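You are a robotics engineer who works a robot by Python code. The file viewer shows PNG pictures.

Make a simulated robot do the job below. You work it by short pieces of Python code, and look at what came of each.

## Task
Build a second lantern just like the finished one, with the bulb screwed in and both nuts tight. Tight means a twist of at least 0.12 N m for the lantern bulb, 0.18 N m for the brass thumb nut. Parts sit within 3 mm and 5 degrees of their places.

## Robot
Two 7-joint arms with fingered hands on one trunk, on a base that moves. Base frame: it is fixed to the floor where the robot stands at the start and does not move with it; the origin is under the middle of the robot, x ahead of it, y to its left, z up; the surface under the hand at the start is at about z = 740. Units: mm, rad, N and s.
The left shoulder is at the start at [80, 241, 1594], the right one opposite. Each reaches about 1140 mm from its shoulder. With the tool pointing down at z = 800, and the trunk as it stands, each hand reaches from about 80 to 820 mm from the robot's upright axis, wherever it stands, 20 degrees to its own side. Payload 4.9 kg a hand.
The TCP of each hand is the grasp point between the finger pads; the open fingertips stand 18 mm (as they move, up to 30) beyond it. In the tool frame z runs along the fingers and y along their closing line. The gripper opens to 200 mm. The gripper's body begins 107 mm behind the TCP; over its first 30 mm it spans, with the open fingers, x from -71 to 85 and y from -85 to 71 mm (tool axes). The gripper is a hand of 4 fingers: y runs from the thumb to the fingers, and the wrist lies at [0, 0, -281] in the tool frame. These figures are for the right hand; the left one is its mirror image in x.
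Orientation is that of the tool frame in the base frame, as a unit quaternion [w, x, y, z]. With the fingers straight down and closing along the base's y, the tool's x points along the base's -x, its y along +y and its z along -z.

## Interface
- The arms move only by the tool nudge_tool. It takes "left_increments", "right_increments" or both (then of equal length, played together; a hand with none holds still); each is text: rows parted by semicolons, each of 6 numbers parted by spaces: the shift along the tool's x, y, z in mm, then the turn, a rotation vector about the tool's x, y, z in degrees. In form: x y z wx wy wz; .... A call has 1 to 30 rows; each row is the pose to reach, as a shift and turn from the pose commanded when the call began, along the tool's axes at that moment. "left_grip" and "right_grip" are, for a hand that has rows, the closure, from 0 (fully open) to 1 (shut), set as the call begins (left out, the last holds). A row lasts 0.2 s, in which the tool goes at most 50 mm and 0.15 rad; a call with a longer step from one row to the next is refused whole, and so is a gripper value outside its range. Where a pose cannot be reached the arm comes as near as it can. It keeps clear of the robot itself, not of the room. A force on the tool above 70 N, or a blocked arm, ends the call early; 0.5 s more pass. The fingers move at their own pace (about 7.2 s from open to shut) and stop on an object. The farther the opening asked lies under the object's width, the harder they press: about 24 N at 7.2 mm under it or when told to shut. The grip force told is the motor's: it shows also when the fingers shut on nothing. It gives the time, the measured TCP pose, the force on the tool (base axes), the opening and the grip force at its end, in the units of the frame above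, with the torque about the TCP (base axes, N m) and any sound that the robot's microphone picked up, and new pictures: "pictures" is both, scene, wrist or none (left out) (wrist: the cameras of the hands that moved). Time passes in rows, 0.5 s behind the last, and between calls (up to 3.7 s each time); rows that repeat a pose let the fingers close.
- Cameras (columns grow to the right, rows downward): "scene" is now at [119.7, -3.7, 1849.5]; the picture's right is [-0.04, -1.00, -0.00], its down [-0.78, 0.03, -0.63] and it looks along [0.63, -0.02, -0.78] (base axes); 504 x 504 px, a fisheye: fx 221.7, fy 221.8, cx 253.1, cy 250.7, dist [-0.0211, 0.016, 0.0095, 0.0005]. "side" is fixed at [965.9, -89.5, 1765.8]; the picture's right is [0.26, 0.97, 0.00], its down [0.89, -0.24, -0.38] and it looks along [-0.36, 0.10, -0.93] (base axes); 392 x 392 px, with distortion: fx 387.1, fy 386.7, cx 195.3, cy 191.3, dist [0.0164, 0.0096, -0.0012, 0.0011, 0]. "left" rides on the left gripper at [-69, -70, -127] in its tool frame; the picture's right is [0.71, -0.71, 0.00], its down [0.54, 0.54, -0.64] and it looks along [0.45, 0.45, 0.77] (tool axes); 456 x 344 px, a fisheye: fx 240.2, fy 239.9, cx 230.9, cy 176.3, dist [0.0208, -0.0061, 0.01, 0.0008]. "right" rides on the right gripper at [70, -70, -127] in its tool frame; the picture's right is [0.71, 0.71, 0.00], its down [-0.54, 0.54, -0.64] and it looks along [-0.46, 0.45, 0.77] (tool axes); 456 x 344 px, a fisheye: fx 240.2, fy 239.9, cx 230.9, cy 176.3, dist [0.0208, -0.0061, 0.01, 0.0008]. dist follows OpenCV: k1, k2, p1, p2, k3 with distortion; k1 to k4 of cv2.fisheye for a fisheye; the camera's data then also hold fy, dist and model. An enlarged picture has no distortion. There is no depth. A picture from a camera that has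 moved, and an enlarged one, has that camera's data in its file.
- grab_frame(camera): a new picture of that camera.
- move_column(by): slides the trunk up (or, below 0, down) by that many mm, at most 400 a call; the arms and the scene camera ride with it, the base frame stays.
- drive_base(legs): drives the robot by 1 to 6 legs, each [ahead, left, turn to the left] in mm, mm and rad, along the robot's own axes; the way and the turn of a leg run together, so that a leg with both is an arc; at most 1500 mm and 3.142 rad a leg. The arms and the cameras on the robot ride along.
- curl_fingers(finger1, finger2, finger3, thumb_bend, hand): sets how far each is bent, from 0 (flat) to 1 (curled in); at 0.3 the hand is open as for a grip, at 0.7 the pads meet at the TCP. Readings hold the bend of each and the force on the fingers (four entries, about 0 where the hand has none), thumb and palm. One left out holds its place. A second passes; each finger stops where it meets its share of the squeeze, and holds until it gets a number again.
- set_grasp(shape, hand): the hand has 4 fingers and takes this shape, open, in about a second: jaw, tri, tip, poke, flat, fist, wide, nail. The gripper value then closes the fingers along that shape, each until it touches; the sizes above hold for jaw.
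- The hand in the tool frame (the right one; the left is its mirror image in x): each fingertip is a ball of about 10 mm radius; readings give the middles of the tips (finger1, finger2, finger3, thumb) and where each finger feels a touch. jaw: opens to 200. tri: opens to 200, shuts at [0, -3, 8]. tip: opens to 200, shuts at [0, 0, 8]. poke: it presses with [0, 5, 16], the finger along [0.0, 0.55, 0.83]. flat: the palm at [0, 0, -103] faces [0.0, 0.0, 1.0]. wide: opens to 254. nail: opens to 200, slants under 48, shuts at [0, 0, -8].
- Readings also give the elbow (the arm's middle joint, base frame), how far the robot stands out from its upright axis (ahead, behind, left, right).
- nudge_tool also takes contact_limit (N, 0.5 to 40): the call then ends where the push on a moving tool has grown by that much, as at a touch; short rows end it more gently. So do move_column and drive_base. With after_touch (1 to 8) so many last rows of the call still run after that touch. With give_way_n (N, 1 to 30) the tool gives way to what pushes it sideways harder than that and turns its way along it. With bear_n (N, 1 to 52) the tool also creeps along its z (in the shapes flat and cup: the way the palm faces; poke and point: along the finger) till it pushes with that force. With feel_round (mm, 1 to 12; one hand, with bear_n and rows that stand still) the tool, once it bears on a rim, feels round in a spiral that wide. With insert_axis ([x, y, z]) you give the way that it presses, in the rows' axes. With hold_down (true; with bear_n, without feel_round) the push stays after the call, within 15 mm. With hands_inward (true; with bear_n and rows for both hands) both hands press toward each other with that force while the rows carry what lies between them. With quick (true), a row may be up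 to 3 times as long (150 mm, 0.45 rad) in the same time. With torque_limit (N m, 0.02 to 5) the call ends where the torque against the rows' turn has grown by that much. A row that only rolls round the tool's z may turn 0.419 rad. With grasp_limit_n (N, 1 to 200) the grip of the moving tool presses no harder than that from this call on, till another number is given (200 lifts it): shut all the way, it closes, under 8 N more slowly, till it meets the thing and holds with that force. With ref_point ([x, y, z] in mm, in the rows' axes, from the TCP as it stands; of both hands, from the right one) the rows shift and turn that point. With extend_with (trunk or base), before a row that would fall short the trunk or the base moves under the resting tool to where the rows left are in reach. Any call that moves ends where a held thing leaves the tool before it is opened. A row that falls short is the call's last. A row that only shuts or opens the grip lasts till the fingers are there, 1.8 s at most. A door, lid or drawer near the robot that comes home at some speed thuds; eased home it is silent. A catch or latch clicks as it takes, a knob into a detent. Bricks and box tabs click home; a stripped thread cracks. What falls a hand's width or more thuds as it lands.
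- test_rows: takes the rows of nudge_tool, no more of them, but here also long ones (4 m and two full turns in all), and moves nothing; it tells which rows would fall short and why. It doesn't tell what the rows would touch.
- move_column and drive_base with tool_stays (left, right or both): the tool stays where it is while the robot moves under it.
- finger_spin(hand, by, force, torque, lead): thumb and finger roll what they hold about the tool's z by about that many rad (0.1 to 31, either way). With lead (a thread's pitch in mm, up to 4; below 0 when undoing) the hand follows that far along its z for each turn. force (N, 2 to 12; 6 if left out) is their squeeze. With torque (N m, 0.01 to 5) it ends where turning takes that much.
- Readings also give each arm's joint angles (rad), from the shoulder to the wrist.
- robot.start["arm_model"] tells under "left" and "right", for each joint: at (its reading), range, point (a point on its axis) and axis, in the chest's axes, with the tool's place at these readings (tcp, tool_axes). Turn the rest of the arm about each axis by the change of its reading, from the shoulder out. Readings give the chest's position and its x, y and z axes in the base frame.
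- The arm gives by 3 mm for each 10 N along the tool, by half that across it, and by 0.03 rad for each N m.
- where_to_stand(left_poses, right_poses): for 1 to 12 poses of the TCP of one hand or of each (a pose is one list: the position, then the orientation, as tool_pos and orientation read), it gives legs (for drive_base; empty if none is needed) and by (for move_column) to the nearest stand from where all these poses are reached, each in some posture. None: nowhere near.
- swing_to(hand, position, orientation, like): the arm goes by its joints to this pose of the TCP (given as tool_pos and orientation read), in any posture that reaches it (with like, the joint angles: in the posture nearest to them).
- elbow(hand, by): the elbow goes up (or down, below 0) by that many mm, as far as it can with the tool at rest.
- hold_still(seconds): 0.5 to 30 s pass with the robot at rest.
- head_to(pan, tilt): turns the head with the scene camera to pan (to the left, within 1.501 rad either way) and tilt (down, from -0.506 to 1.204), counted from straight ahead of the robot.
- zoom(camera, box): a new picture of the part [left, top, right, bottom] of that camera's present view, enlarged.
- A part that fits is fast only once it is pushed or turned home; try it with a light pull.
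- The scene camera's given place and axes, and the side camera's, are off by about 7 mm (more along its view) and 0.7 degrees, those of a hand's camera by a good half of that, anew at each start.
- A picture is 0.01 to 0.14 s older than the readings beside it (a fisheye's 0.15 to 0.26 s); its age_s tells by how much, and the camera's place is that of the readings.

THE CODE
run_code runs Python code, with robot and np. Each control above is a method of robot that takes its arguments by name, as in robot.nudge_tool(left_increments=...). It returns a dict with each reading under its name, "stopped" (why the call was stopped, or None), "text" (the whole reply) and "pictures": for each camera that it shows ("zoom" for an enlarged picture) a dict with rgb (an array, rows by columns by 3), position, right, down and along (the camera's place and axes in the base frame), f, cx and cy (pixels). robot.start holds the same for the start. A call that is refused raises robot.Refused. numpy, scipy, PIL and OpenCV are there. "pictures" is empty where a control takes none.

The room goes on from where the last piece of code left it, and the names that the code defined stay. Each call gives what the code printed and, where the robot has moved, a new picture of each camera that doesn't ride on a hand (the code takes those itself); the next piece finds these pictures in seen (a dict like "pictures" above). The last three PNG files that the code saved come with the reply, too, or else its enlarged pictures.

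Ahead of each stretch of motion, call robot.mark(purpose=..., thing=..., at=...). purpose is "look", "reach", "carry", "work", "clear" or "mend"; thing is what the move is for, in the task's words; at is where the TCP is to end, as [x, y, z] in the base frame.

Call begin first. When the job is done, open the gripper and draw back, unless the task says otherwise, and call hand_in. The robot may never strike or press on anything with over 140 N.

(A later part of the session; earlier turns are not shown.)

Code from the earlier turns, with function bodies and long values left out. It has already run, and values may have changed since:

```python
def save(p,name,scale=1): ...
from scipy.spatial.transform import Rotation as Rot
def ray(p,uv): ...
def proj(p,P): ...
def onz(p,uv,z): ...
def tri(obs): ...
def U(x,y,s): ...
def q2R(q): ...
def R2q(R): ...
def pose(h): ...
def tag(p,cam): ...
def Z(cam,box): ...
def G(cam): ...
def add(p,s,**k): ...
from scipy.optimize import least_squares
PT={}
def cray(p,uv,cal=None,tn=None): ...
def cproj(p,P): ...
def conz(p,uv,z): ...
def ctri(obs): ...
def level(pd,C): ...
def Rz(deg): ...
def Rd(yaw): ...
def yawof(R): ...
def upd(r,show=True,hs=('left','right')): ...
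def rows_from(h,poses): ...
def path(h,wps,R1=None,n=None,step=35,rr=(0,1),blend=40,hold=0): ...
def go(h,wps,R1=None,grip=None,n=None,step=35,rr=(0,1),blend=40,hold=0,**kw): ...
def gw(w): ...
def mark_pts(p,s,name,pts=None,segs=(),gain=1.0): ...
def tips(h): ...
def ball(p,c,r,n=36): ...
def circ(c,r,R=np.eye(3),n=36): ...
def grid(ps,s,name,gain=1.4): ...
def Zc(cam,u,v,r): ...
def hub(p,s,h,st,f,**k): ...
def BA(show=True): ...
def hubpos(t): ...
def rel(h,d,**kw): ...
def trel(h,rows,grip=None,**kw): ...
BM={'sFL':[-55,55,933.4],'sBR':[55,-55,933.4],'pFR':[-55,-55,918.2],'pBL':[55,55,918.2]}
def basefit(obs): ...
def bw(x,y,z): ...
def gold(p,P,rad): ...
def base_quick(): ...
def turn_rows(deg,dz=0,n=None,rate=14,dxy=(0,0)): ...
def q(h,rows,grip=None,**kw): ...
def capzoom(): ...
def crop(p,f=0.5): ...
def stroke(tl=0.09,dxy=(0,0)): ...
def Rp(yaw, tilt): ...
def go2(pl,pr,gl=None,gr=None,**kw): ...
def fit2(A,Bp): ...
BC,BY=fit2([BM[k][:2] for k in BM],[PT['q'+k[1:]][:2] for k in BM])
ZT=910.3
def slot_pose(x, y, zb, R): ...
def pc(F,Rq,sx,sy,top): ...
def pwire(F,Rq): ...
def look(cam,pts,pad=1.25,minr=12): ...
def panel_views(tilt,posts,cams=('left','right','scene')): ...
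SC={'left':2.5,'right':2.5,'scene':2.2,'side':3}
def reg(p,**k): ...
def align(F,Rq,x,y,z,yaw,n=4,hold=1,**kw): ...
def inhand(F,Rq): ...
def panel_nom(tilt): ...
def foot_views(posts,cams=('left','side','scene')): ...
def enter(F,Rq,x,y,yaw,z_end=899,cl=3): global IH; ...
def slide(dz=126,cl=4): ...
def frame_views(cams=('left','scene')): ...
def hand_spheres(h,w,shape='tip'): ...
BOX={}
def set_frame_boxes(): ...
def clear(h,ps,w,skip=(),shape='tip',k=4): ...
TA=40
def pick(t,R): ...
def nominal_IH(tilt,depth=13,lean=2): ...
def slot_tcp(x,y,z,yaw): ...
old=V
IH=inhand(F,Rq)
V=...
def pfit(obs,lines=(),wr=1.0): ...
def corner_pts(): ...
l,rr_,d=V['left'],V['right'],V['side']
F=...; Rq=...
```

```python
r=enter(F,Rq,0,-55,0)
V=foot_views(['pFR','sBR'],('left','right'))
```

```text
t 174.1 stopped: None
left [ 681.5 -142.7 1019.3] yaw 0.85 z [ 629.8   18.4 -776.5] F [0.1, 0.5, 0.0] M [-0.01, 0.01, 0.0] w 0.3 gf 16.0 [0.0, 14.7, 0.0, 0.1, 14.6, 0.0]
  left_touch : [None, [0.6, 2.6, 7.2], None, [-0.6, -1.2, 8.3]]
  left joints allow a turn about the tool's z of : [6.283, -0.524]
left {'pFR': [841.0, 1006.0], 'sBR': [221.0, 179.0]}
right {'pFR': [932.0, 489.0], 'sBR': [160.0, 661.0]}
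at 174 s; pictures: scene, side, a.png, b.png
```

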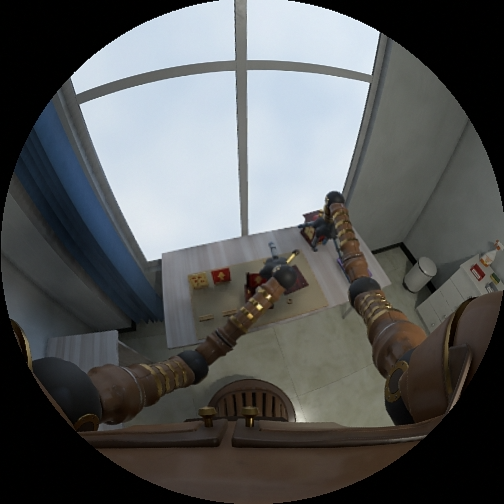

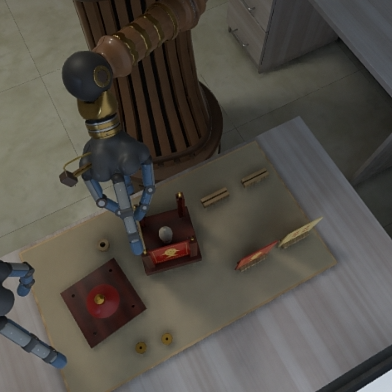

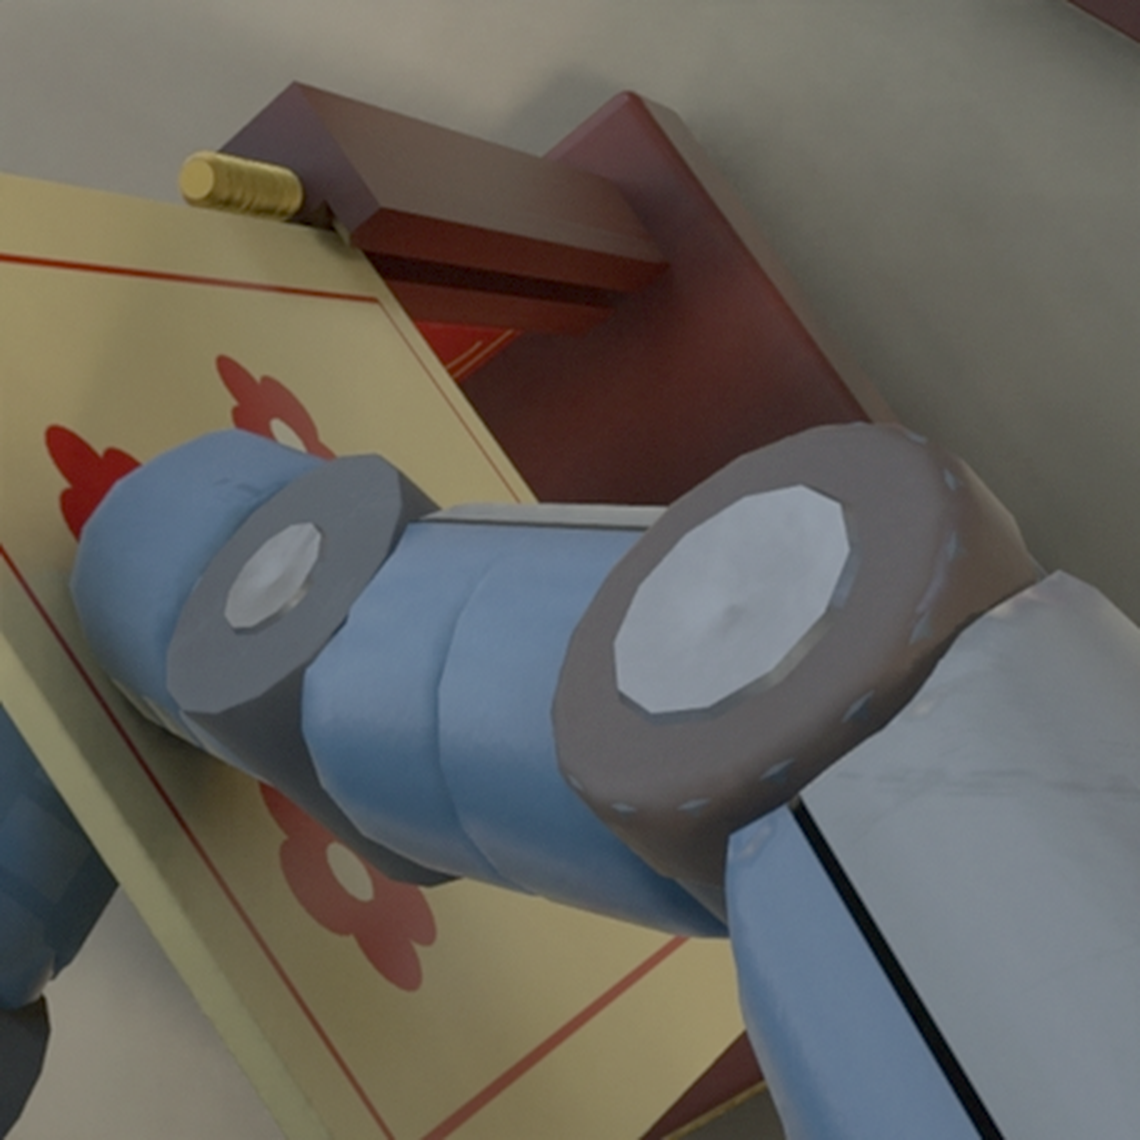

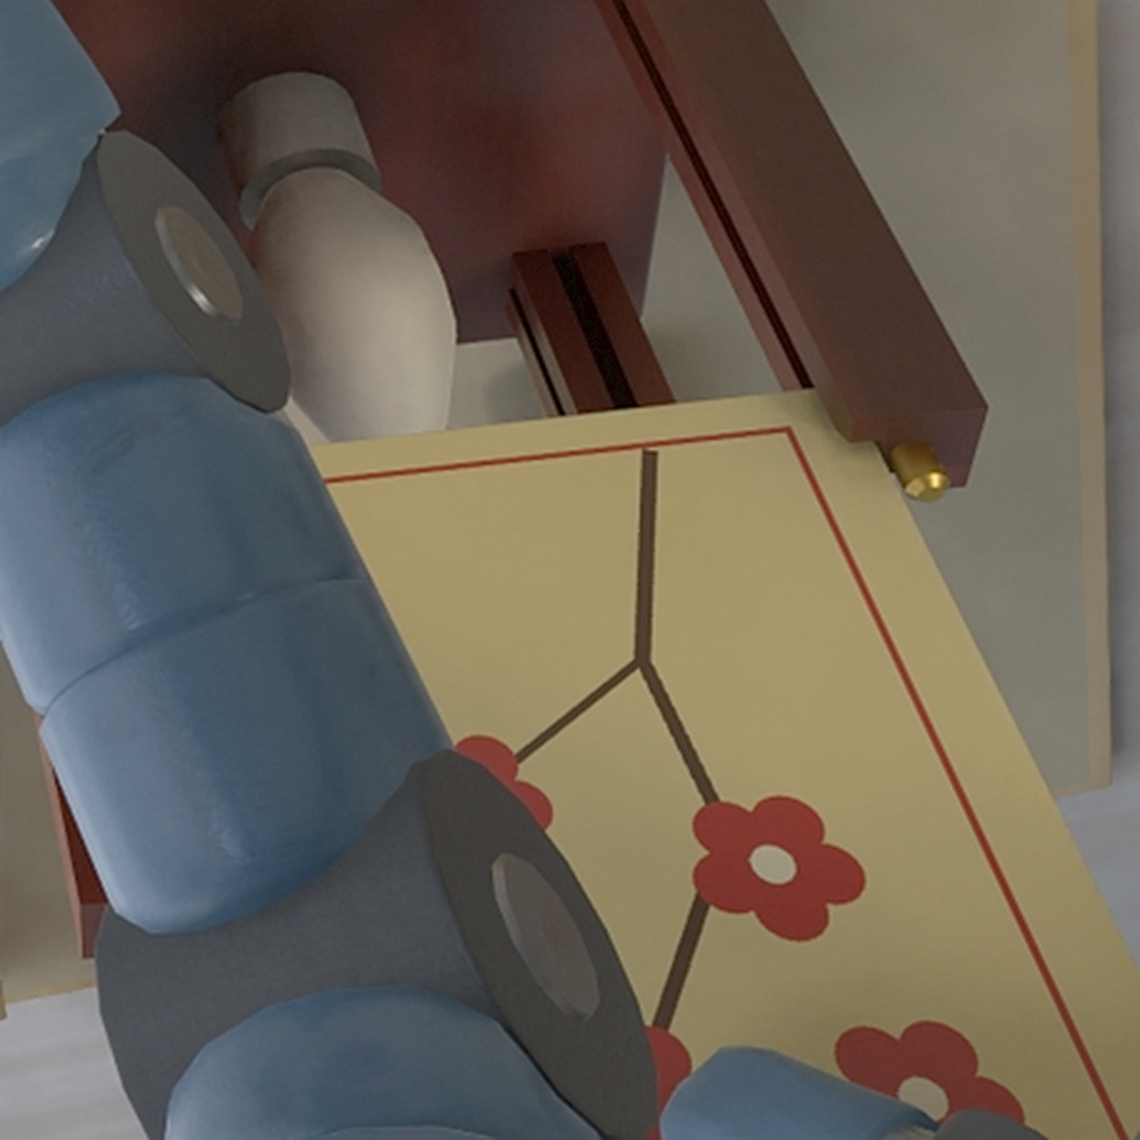

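```python
def slide(x,y,yaw,cl=4):
    p,R=pose('left'); pt,Rt=slot_tcp(x,y,775,yaw); dz=p[2]-pt[2]; e=0.6*(pt-p)*[1,1,0]; rv=0.6*Rot.from_matrix(R.T@Rt).as_rotvec()
    zs=list(np.arange(5,dz-12,5))+list(np.arange(dz-10,dz+.1,2.5))
    ps=[(p-[0,0,z]+e*min(1,z/40),R@Rot.from_rotvec(rv*min(1,z/40)).as_matrix()) for z in zs]
    r=upd(robot.nudge_tool(left_increments=rows_from('left',ps),contact_limit=cl),hs=('left',))
    print('foot',Rz(-BY)@(panel_nom(0)[0]-bw(0,0,0))); return r
r=slide(0,-55,0)
V=frame_views(('left','side'))
```

```text
t 180.2 stopped: stopped in row 26 (left hand): the force on the tool changed by as much as was asked; the commanded pose now lies on the row's line, as far along as the tool got
left [ 682.1 -143.9  901.6] yaw 0.85 z [ 629.8   18.4 -776.5] F [-0.3, 0.4, 1.1] M [-0.01, 0.0, 0.0] w 0.3 gf 15.4 [0.0, 15.5, 0.0, 0.0, 15.0, 0.0]
  left_touch : [None, [0.4, 1.6, 7.4], None, [0.3, -1.0, 8.1]]
  left joints allow a turn about the tool's z of : [6.283, -0.524]
  stopped in row 26 (left hand) : the force on the tool changed by as much as was asked; the commanded pose now lies on the row's line, as far along as the tool got
foot [  0.76 -54.97 779.13]
at 180 s; pictures: scene, side, a.png, b.png
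```

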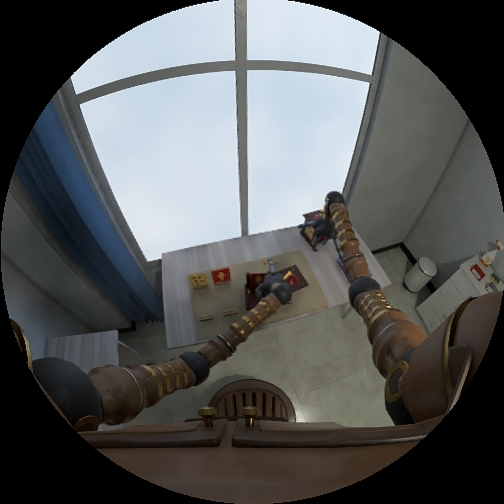

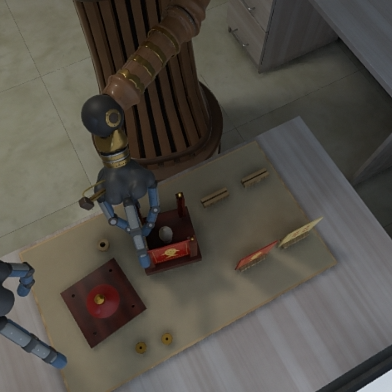

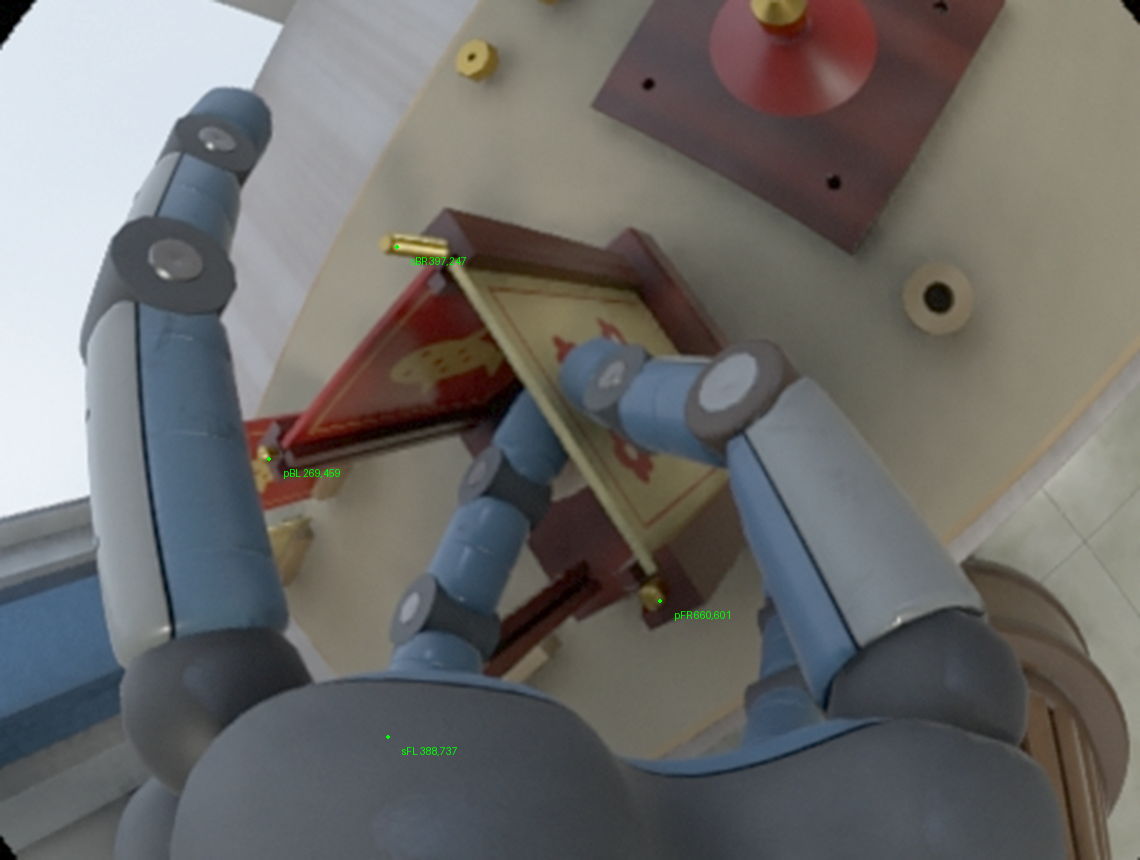

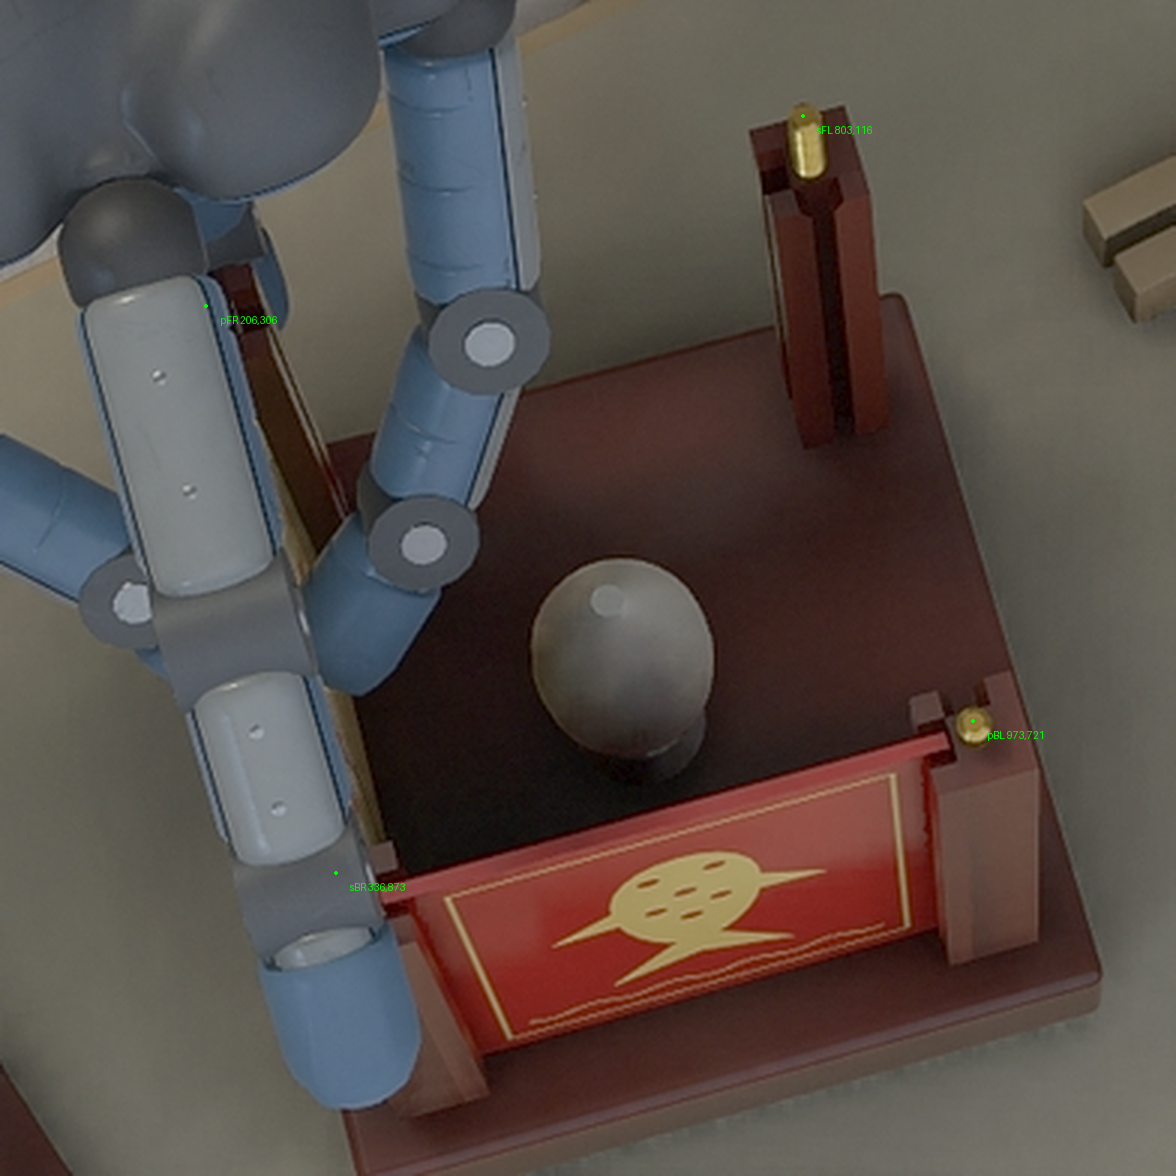

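```python
del BOX['A']; BOX['rightp']=(bw(0,-55,845),BY,[50,2,65])
pD=(PT['D1']+PT['D2'])/2; RD=Rp(-78,18); tD=pD+[-0.3,0,-13]-RD@[0,0,8]; p0=pose('left')[0]
mk=lambda: path('left',[p0+[0,0,150],tD+[0,0,130],tD+[0,0,25]],RD,rr=(0.15,0.85),blend=70,step=38)
pl=mk(); clear('left',pl,22,skip=['rightp']); clear('left',[(tD,RD)],22,skip=['D'])
IH=nominal_IH(18,13,1.2); clear('left',[slot_tcp(0,55,780,0)],22)
print(len(pl),robot.test_rows(left_increments=rows_from('left',pl[::2]+[(tD,RD),(tD+[0,0,200],RD),slot_tcp(0,55,945,0),slot_tcp(0,55,780,0)]))['text'])
```

```text
[('D', (11.7, 23)), ('postpFR', (16.8, 0)), ('pinpFR', (22.8, 5)), ('bulb', (28.0, 0))]
[('C', (14.7, 0)), ('mat', (70.8, 0)), ('standD', (85.5, 0)), ('standC', (121.9, 0))]
[('bulb', (26.2, 0)), ('postsFL', (36.0, 0)), ('postpBL', (37.0, 0)), ('pinsFL', (37.1, 0))]
24 every row is in reach
left fingertips at the last pose, as now bent (base frame): [[794.0, -35.0, 934.0], [684.0, -25.0, 896.0], [572.0, -33.0, 861.0], [684.0, -42.0, 897.0]]
at 180 s; pictures: scene, side
```

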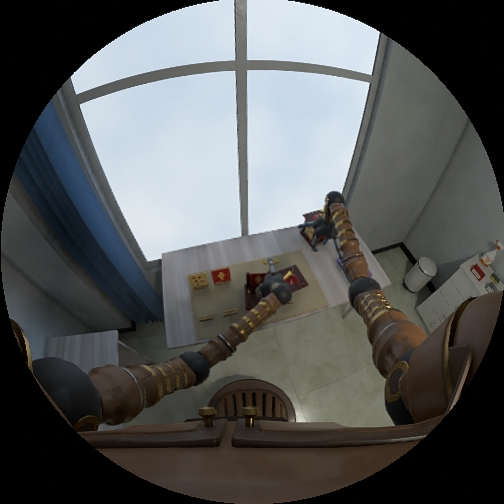

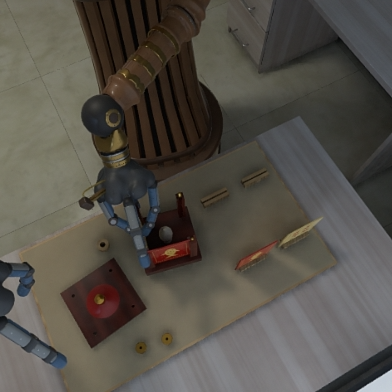

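```python
robot.mark(purpose='clear',thing='blossom panel',at=list(p0+[0,0,120]))
r=q('left',[[0,0,0]],grip=gw(22))
robot.mark(purpose='reach',thing='blossom panel',at=list(tD))
r=upd(robot.nudge_tool(left_increments=rows_from('left',mk())),hs=('left',))
assert not r['stopped'] and np.linalg.norm(pose('left')[0]-tD-[0,0,25])<6
r=pick(tD,RD)
assert r['left_finger forces'][1]>8
hv,Rs=slot_tcp(5,55,924,0); p0=pose('left')[0]
robot.mark(purpose='carry',thing='blossom panel',at=list(slot_tcp(0,55,780,0)[0]))
pl=path('left',[[p0[0],p0[1],1070],[hv[0],hv[1],1070],hv],Rs,n=27,rr=(0.3,0.9),blend=55,hold=1)
r=upd(robot.nudge_tool(left_increments=rows_from('left',pl)),hs=('left',))
V=panel_views(18,['pBL','sFL'],('left','side','right'))
```

```text
t 181.8 [ 682.2 -144.   901.1] yaw 0.8 F [0.0, -0.3, 0.2] M [0.02, 0.0, -0.01] w 22.9 [0.1, 0.1] [None, None]  []
t 187.1 stopped: None
left [772.  241.4 896.4] yaw -78.36 z [  67.4 -304.8 -950. ] F [0.7, -0.6, 1.2] M [0.0, -0.01, 0.01] w 22.9 gf 0.0 [0.0, 0.0, 0.0, 0.0, 0.0, 0.0]
  left joints allow a turn about the tool's z of : [3.316, -3.142]
t 188.4 stopped: None
left [768.6 242.8 871.4] yaw -77.94 z [  63.2 -305.  -950.2] F [0.6, -0.4, -0.6] M [0.01, -0.03, 0.0] w 17.4 gf 6.8 [0.0, 0.0, 0.1, 0.1, 0.0, 0.1]
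  left joints allow a turn about the tool's z of : [3.316, -3.142]
t 189.9 [768.6 242.7 871.3] yaw -77.9 F [-0.1, -0.4, -0.6] M [0.0, 0.04, 0.0] w 0.0 [15.2, 15.2] [[0.0, 2.4, 7.1], [-0.6, -1.0, 7.7]]  []
t 195.6 stopped: None
left [ 686.8  -36.4 1046.6] yaw 0.15 z [ 306.2   29.3 -951.5] F [-0.5, 0.0, -0.1] M [-0.02, -0.03, 0.01] w 0.0 gf 16.1 [0.0, 15.1, 0.0, 0.0, 15.1, 0.1]
  left_touch : [None, [0.3, 2.3, 7.1], None, [0.4, -1.2, 8.6]]
  left joints allow a turn about the tool's z of : [6.283, -1.047]
at 196 s; pictures: scene, side, a.png, b.png, c.png
```

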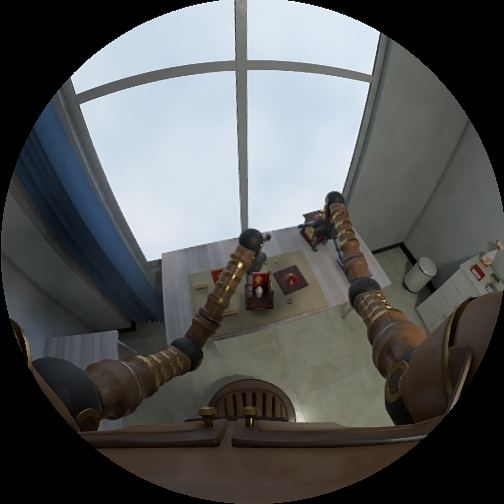

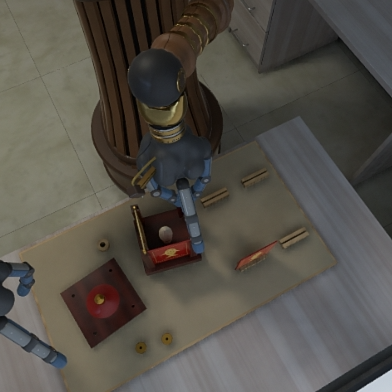

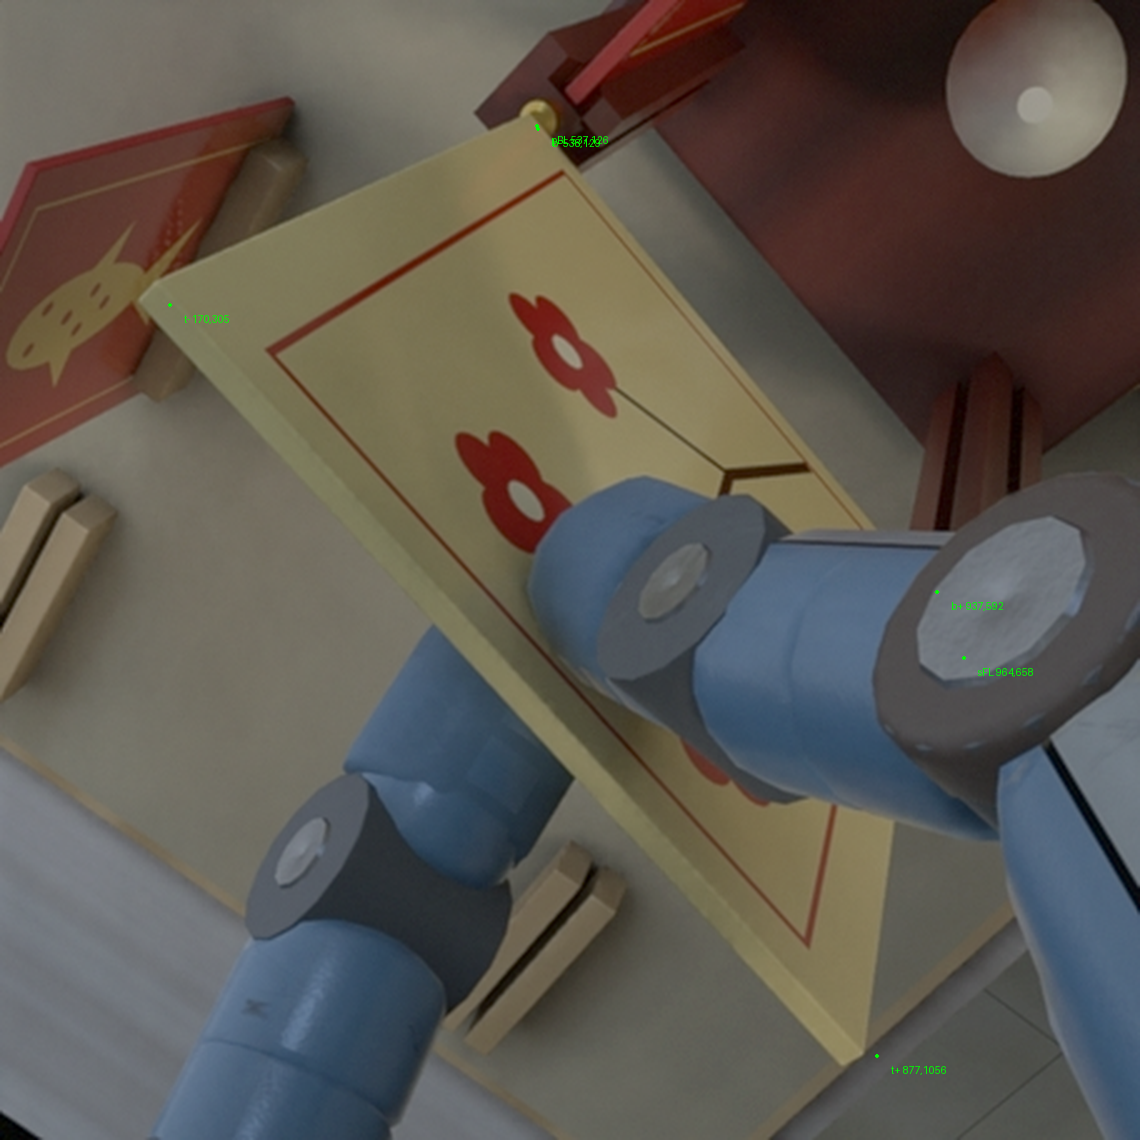

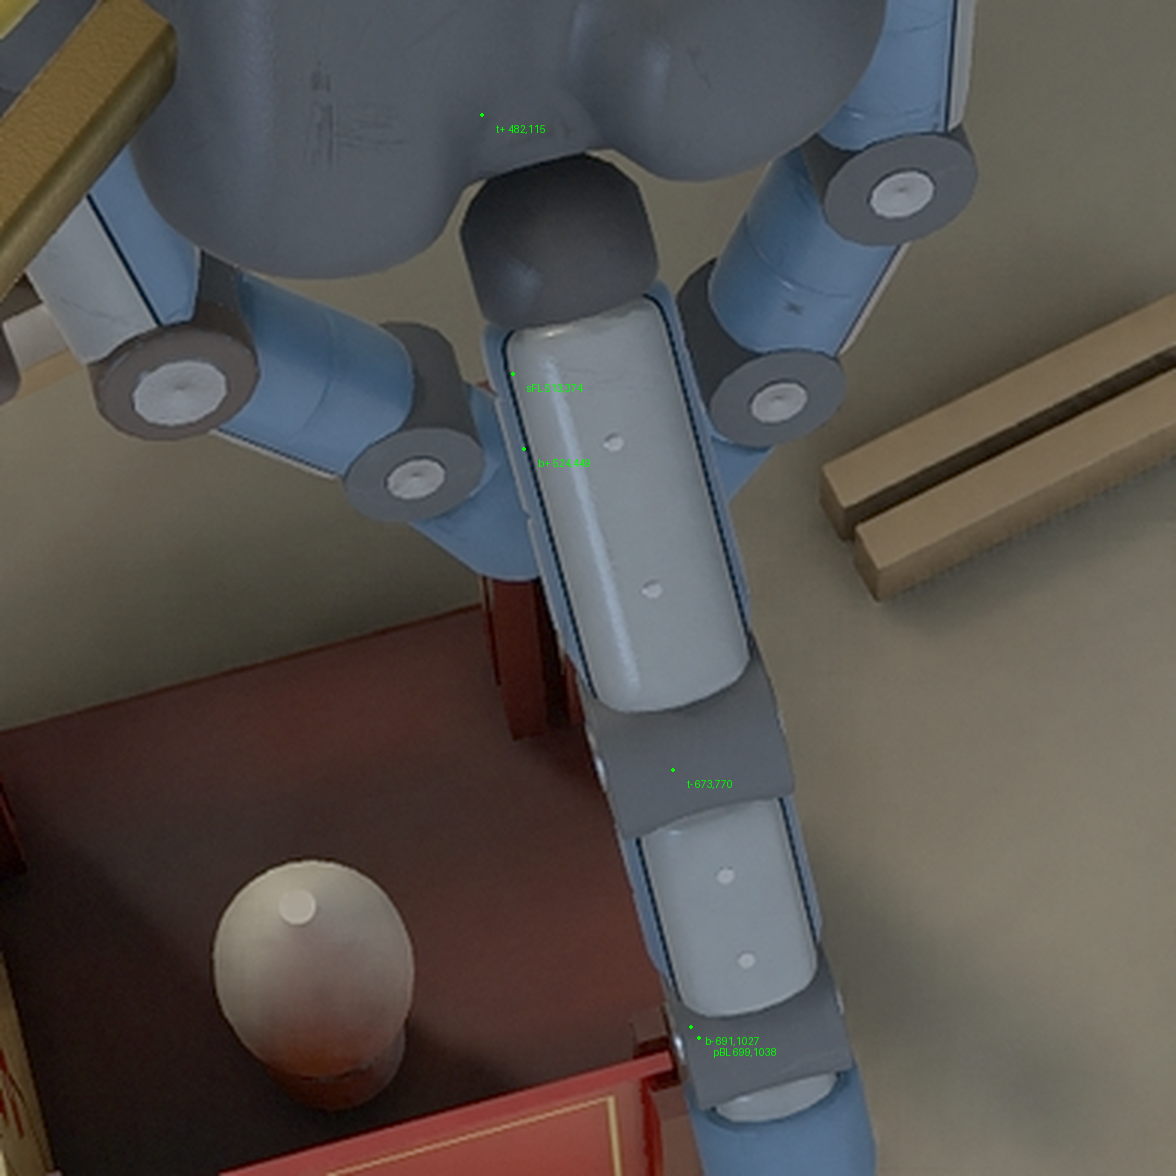

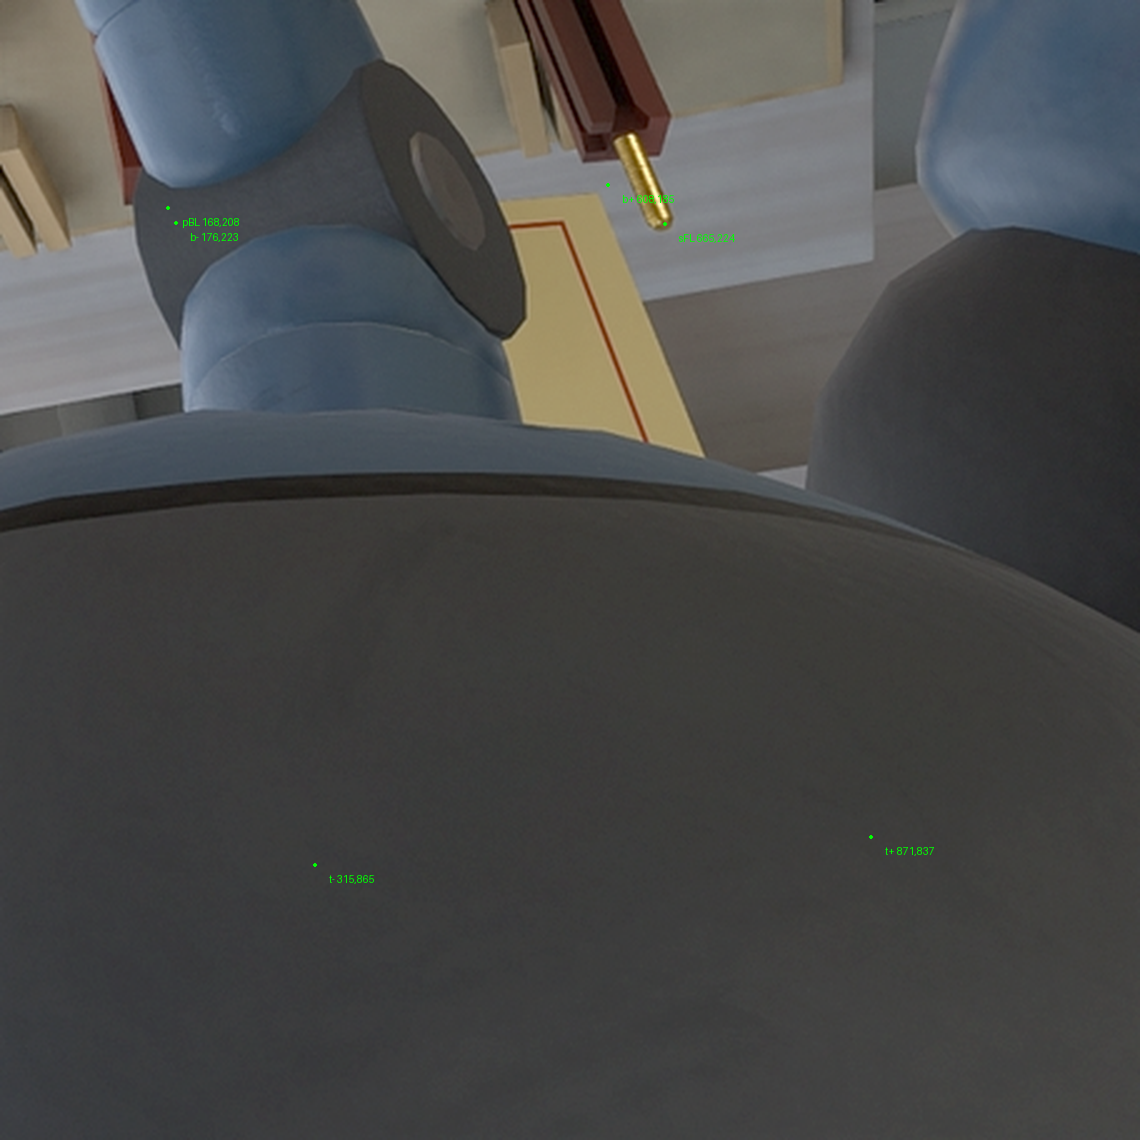

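```python
l,rr_=V['left'],V['right']
reg(l,bulb2=(1035,105),BL_pp=(474,113),BL_pm=(549,34)); reg(rr_,qFL=(660,224),FL_mm=(671,118),FL_pp=(583,162))
F,Rq=pfit([(l,(-1,-1,0),(529,112)),(l,(-1,-1,1),(157,282)),(l,(-1,1,1),(138,301)),(l,(1,-1,1),(862,1054)),(l,(1,1,1),(843,1066)),(rr_,(1,-1,0),(597,193))],[(l,(-1,-1,0),(1,-1,0),(876,529)),(l,(1,-1,0),(1,-1,1),(892,823)),(rr_,(1,-1,0),(1,-1,1),(706,457))],wr=0.1)
IH=inhand(F,Rq); print(IH[0])
if np.linalg.norm(F-bw(5,55,924))<7:
    r=align(F,Rq,0,55,920,0,hold=2)
    V=foot_views(['pBL','sFL'],('left','right'))
```

```text
reg left [ 0.45  0.41  0.43 -0.49  0.17  0.24] 1.0
reg right [ 0.52 -0.08 -0.05  0.14  0.11 -0.72] 2.2
res [ 0.3  0.2  0.3 -0.4 -0.1  0.8  0.6 -0.3 -1.1  0.1 -0.4  0.8  0.1  0.6
 -1.5  0.1 -0.  -0.2]
b -1 [ 56.38  54.58 923.62]
b 1 [-43.6   56.67 923.42]
t -1 [  56.08   52.76 1053.61]
t 1 [ -43.9    54.85 1053.41]
[ 33.5   -0.8  118.54]
t 196.9 stopped: None
left [ 681.2  -36.4 1044.8] yaw 1.05 z [ 306.1   18.3 -951.8] F [-0.2, -1.6, -0.7] M [0.0, 0.01, -0.06] w 0.0 gf 16.6 [0.0, 15.1, 0.0, 0.0, 15.1, 0.0]
  left_mean force : [0.07, 0.02, 0.07]
  left_touch : [None, [0.1, 2.9, 6.6], None, [-0.2, -0.7, 8.5]]
  right_mean force : [0.07, 0.18, -0.13]
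  left joints allow a turn about the tool's z of : [6.283, -0.873]
left {'pBL': [217.0, 191.0], 'sFL': [866.0, 1024.0]}
right {'pBL': [141.0, 580.0], 'sFL': [931.0, 606.0]}
at 197 s; pictures: scene, side, a.png, b.png
```

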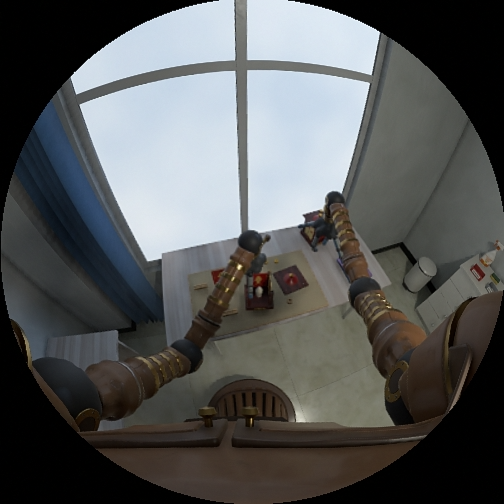

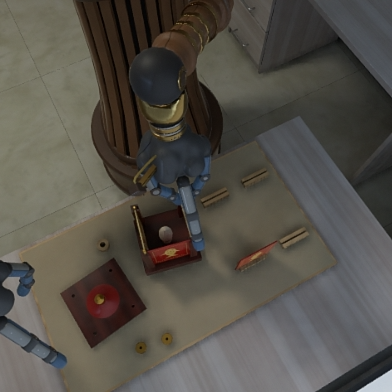

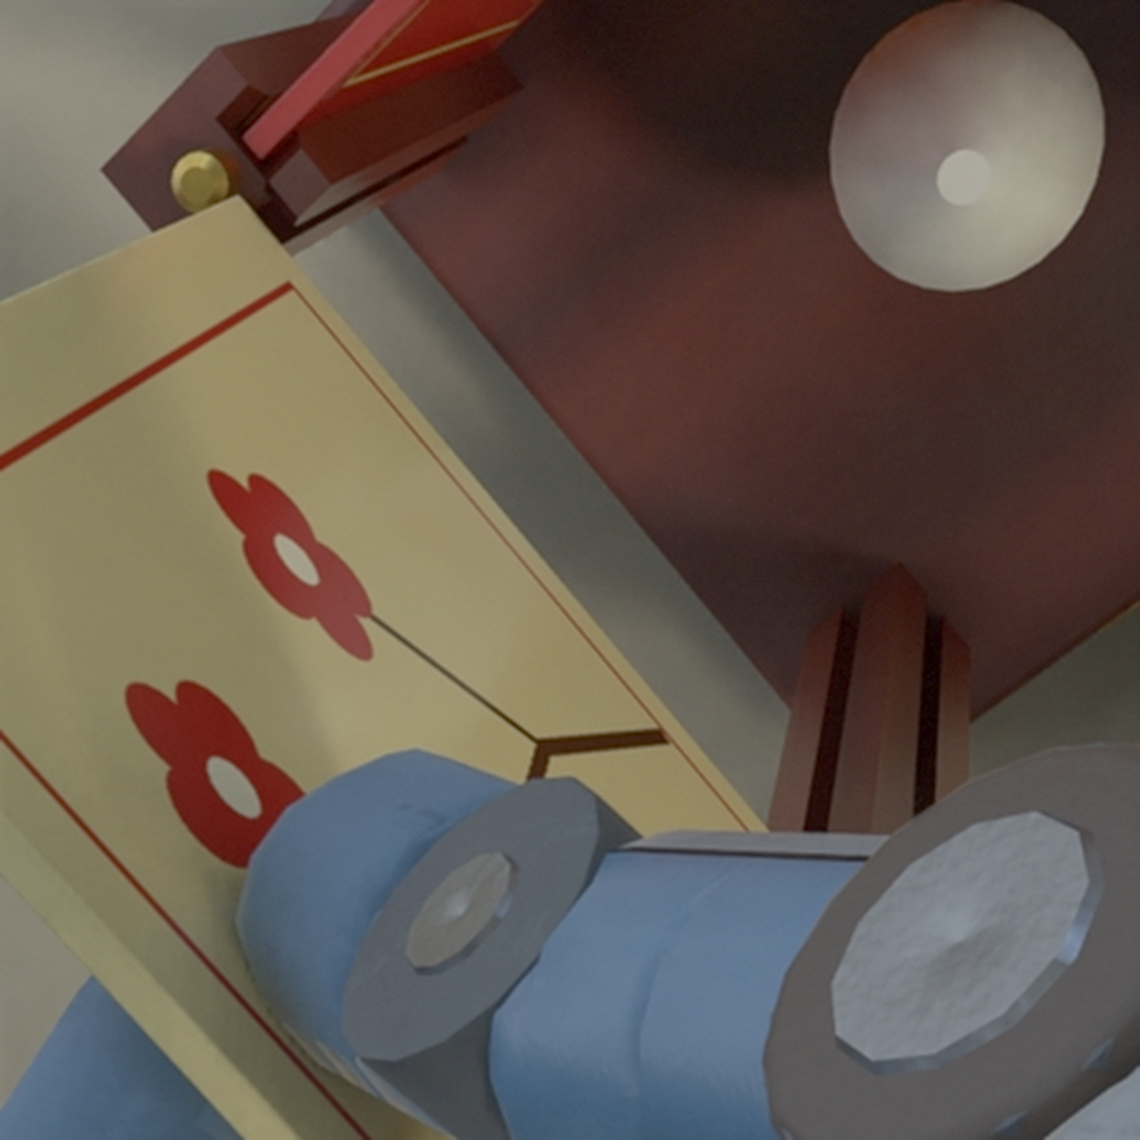

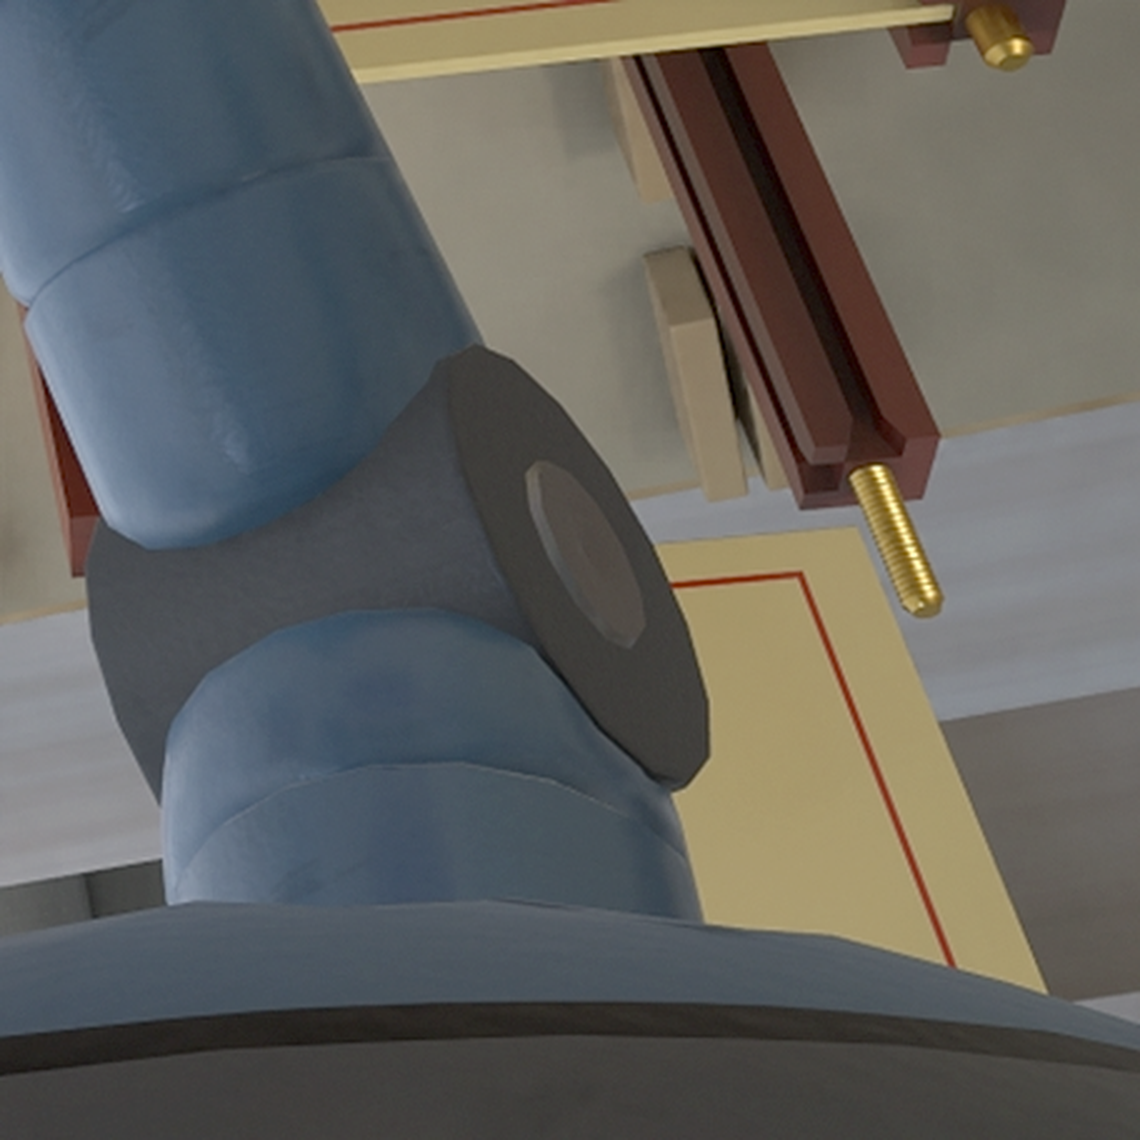

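```python
l,rr_=V['left'],V['right']
reg(l,bulb2=(963,177),BL_pp=(103,169),BL_pm=(217,47),qBL=(196,182)); reg(rr_,qFL=(926,608),FL_mm=(940,437),FL_pp=(801,509),qFR=(1011,57))
F,Rq=pfit([(l,(-1,-1,0),(238,194)),(rr_,(1,-1,0),(857,527))],[(l,(-1,-1,0),(1,-1,0),(768,831)),(l,(-1,-1,0),(-1,-1,1),(0,301)),(l,(-1,1,1),(1,1,1),(0,872)),(l,(-1,1,1),(1,1,1),(245,1139)),(rr_,(1,-1,0),(1,-1,1),(1048,994))],wr=3)
assert np.linalg.norm((F-bw(0,55,920))[:2])<3
r=enter(F,Rq,0,55,0)
V=foot_views(['pBL','sFL'],('left','right'))
```

```text
reg left [ 2.65 -1.03  0.68  0.51  1.35 -0.65] 1.6
reg right [ 0.01  0.68 -0.39  0.58  0.57 -0.41] 2.8
res [ 0.5 -0.3 -0.7  0.5  0.1  0.6 -0.1  0.  -0.5  0.5  0.3  0.3]
b -1 [ 51.16  52.92 920.87]
b 1 [-48.84  53.34 920.72]
t -1 [  50.96   53.03 1050.87]
t 1 [ -49.04   53.45 1050.72]
t 199.3 stopped: None
left [ 680.9  -32.9 1021.9] yaw 1.54 z [ 304.    23.5 -952.4] F [0.4, 0.1, -0.2] M [-0.03, 0.0, 0.0] w 0.0 gf 15.9 [0.0, 15.1, 0.1, 0.0, 15.2, 0.1]
  left_touch : [None, [-0.3, 2.1, 6.9], None, [0.5, -1.1, 7.8]]
  left joints allow a turn about the tool's z of : [6.283, -0.873]
left {'pBL': [222.0, 191.0], 'sFL': [859.0, 1020.0]}
right {'pBL': [144.0, 598.0], 'sFL': [945.0, 625.0]}
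at 199 s; pictures: scene, side, a.png, b.png
```

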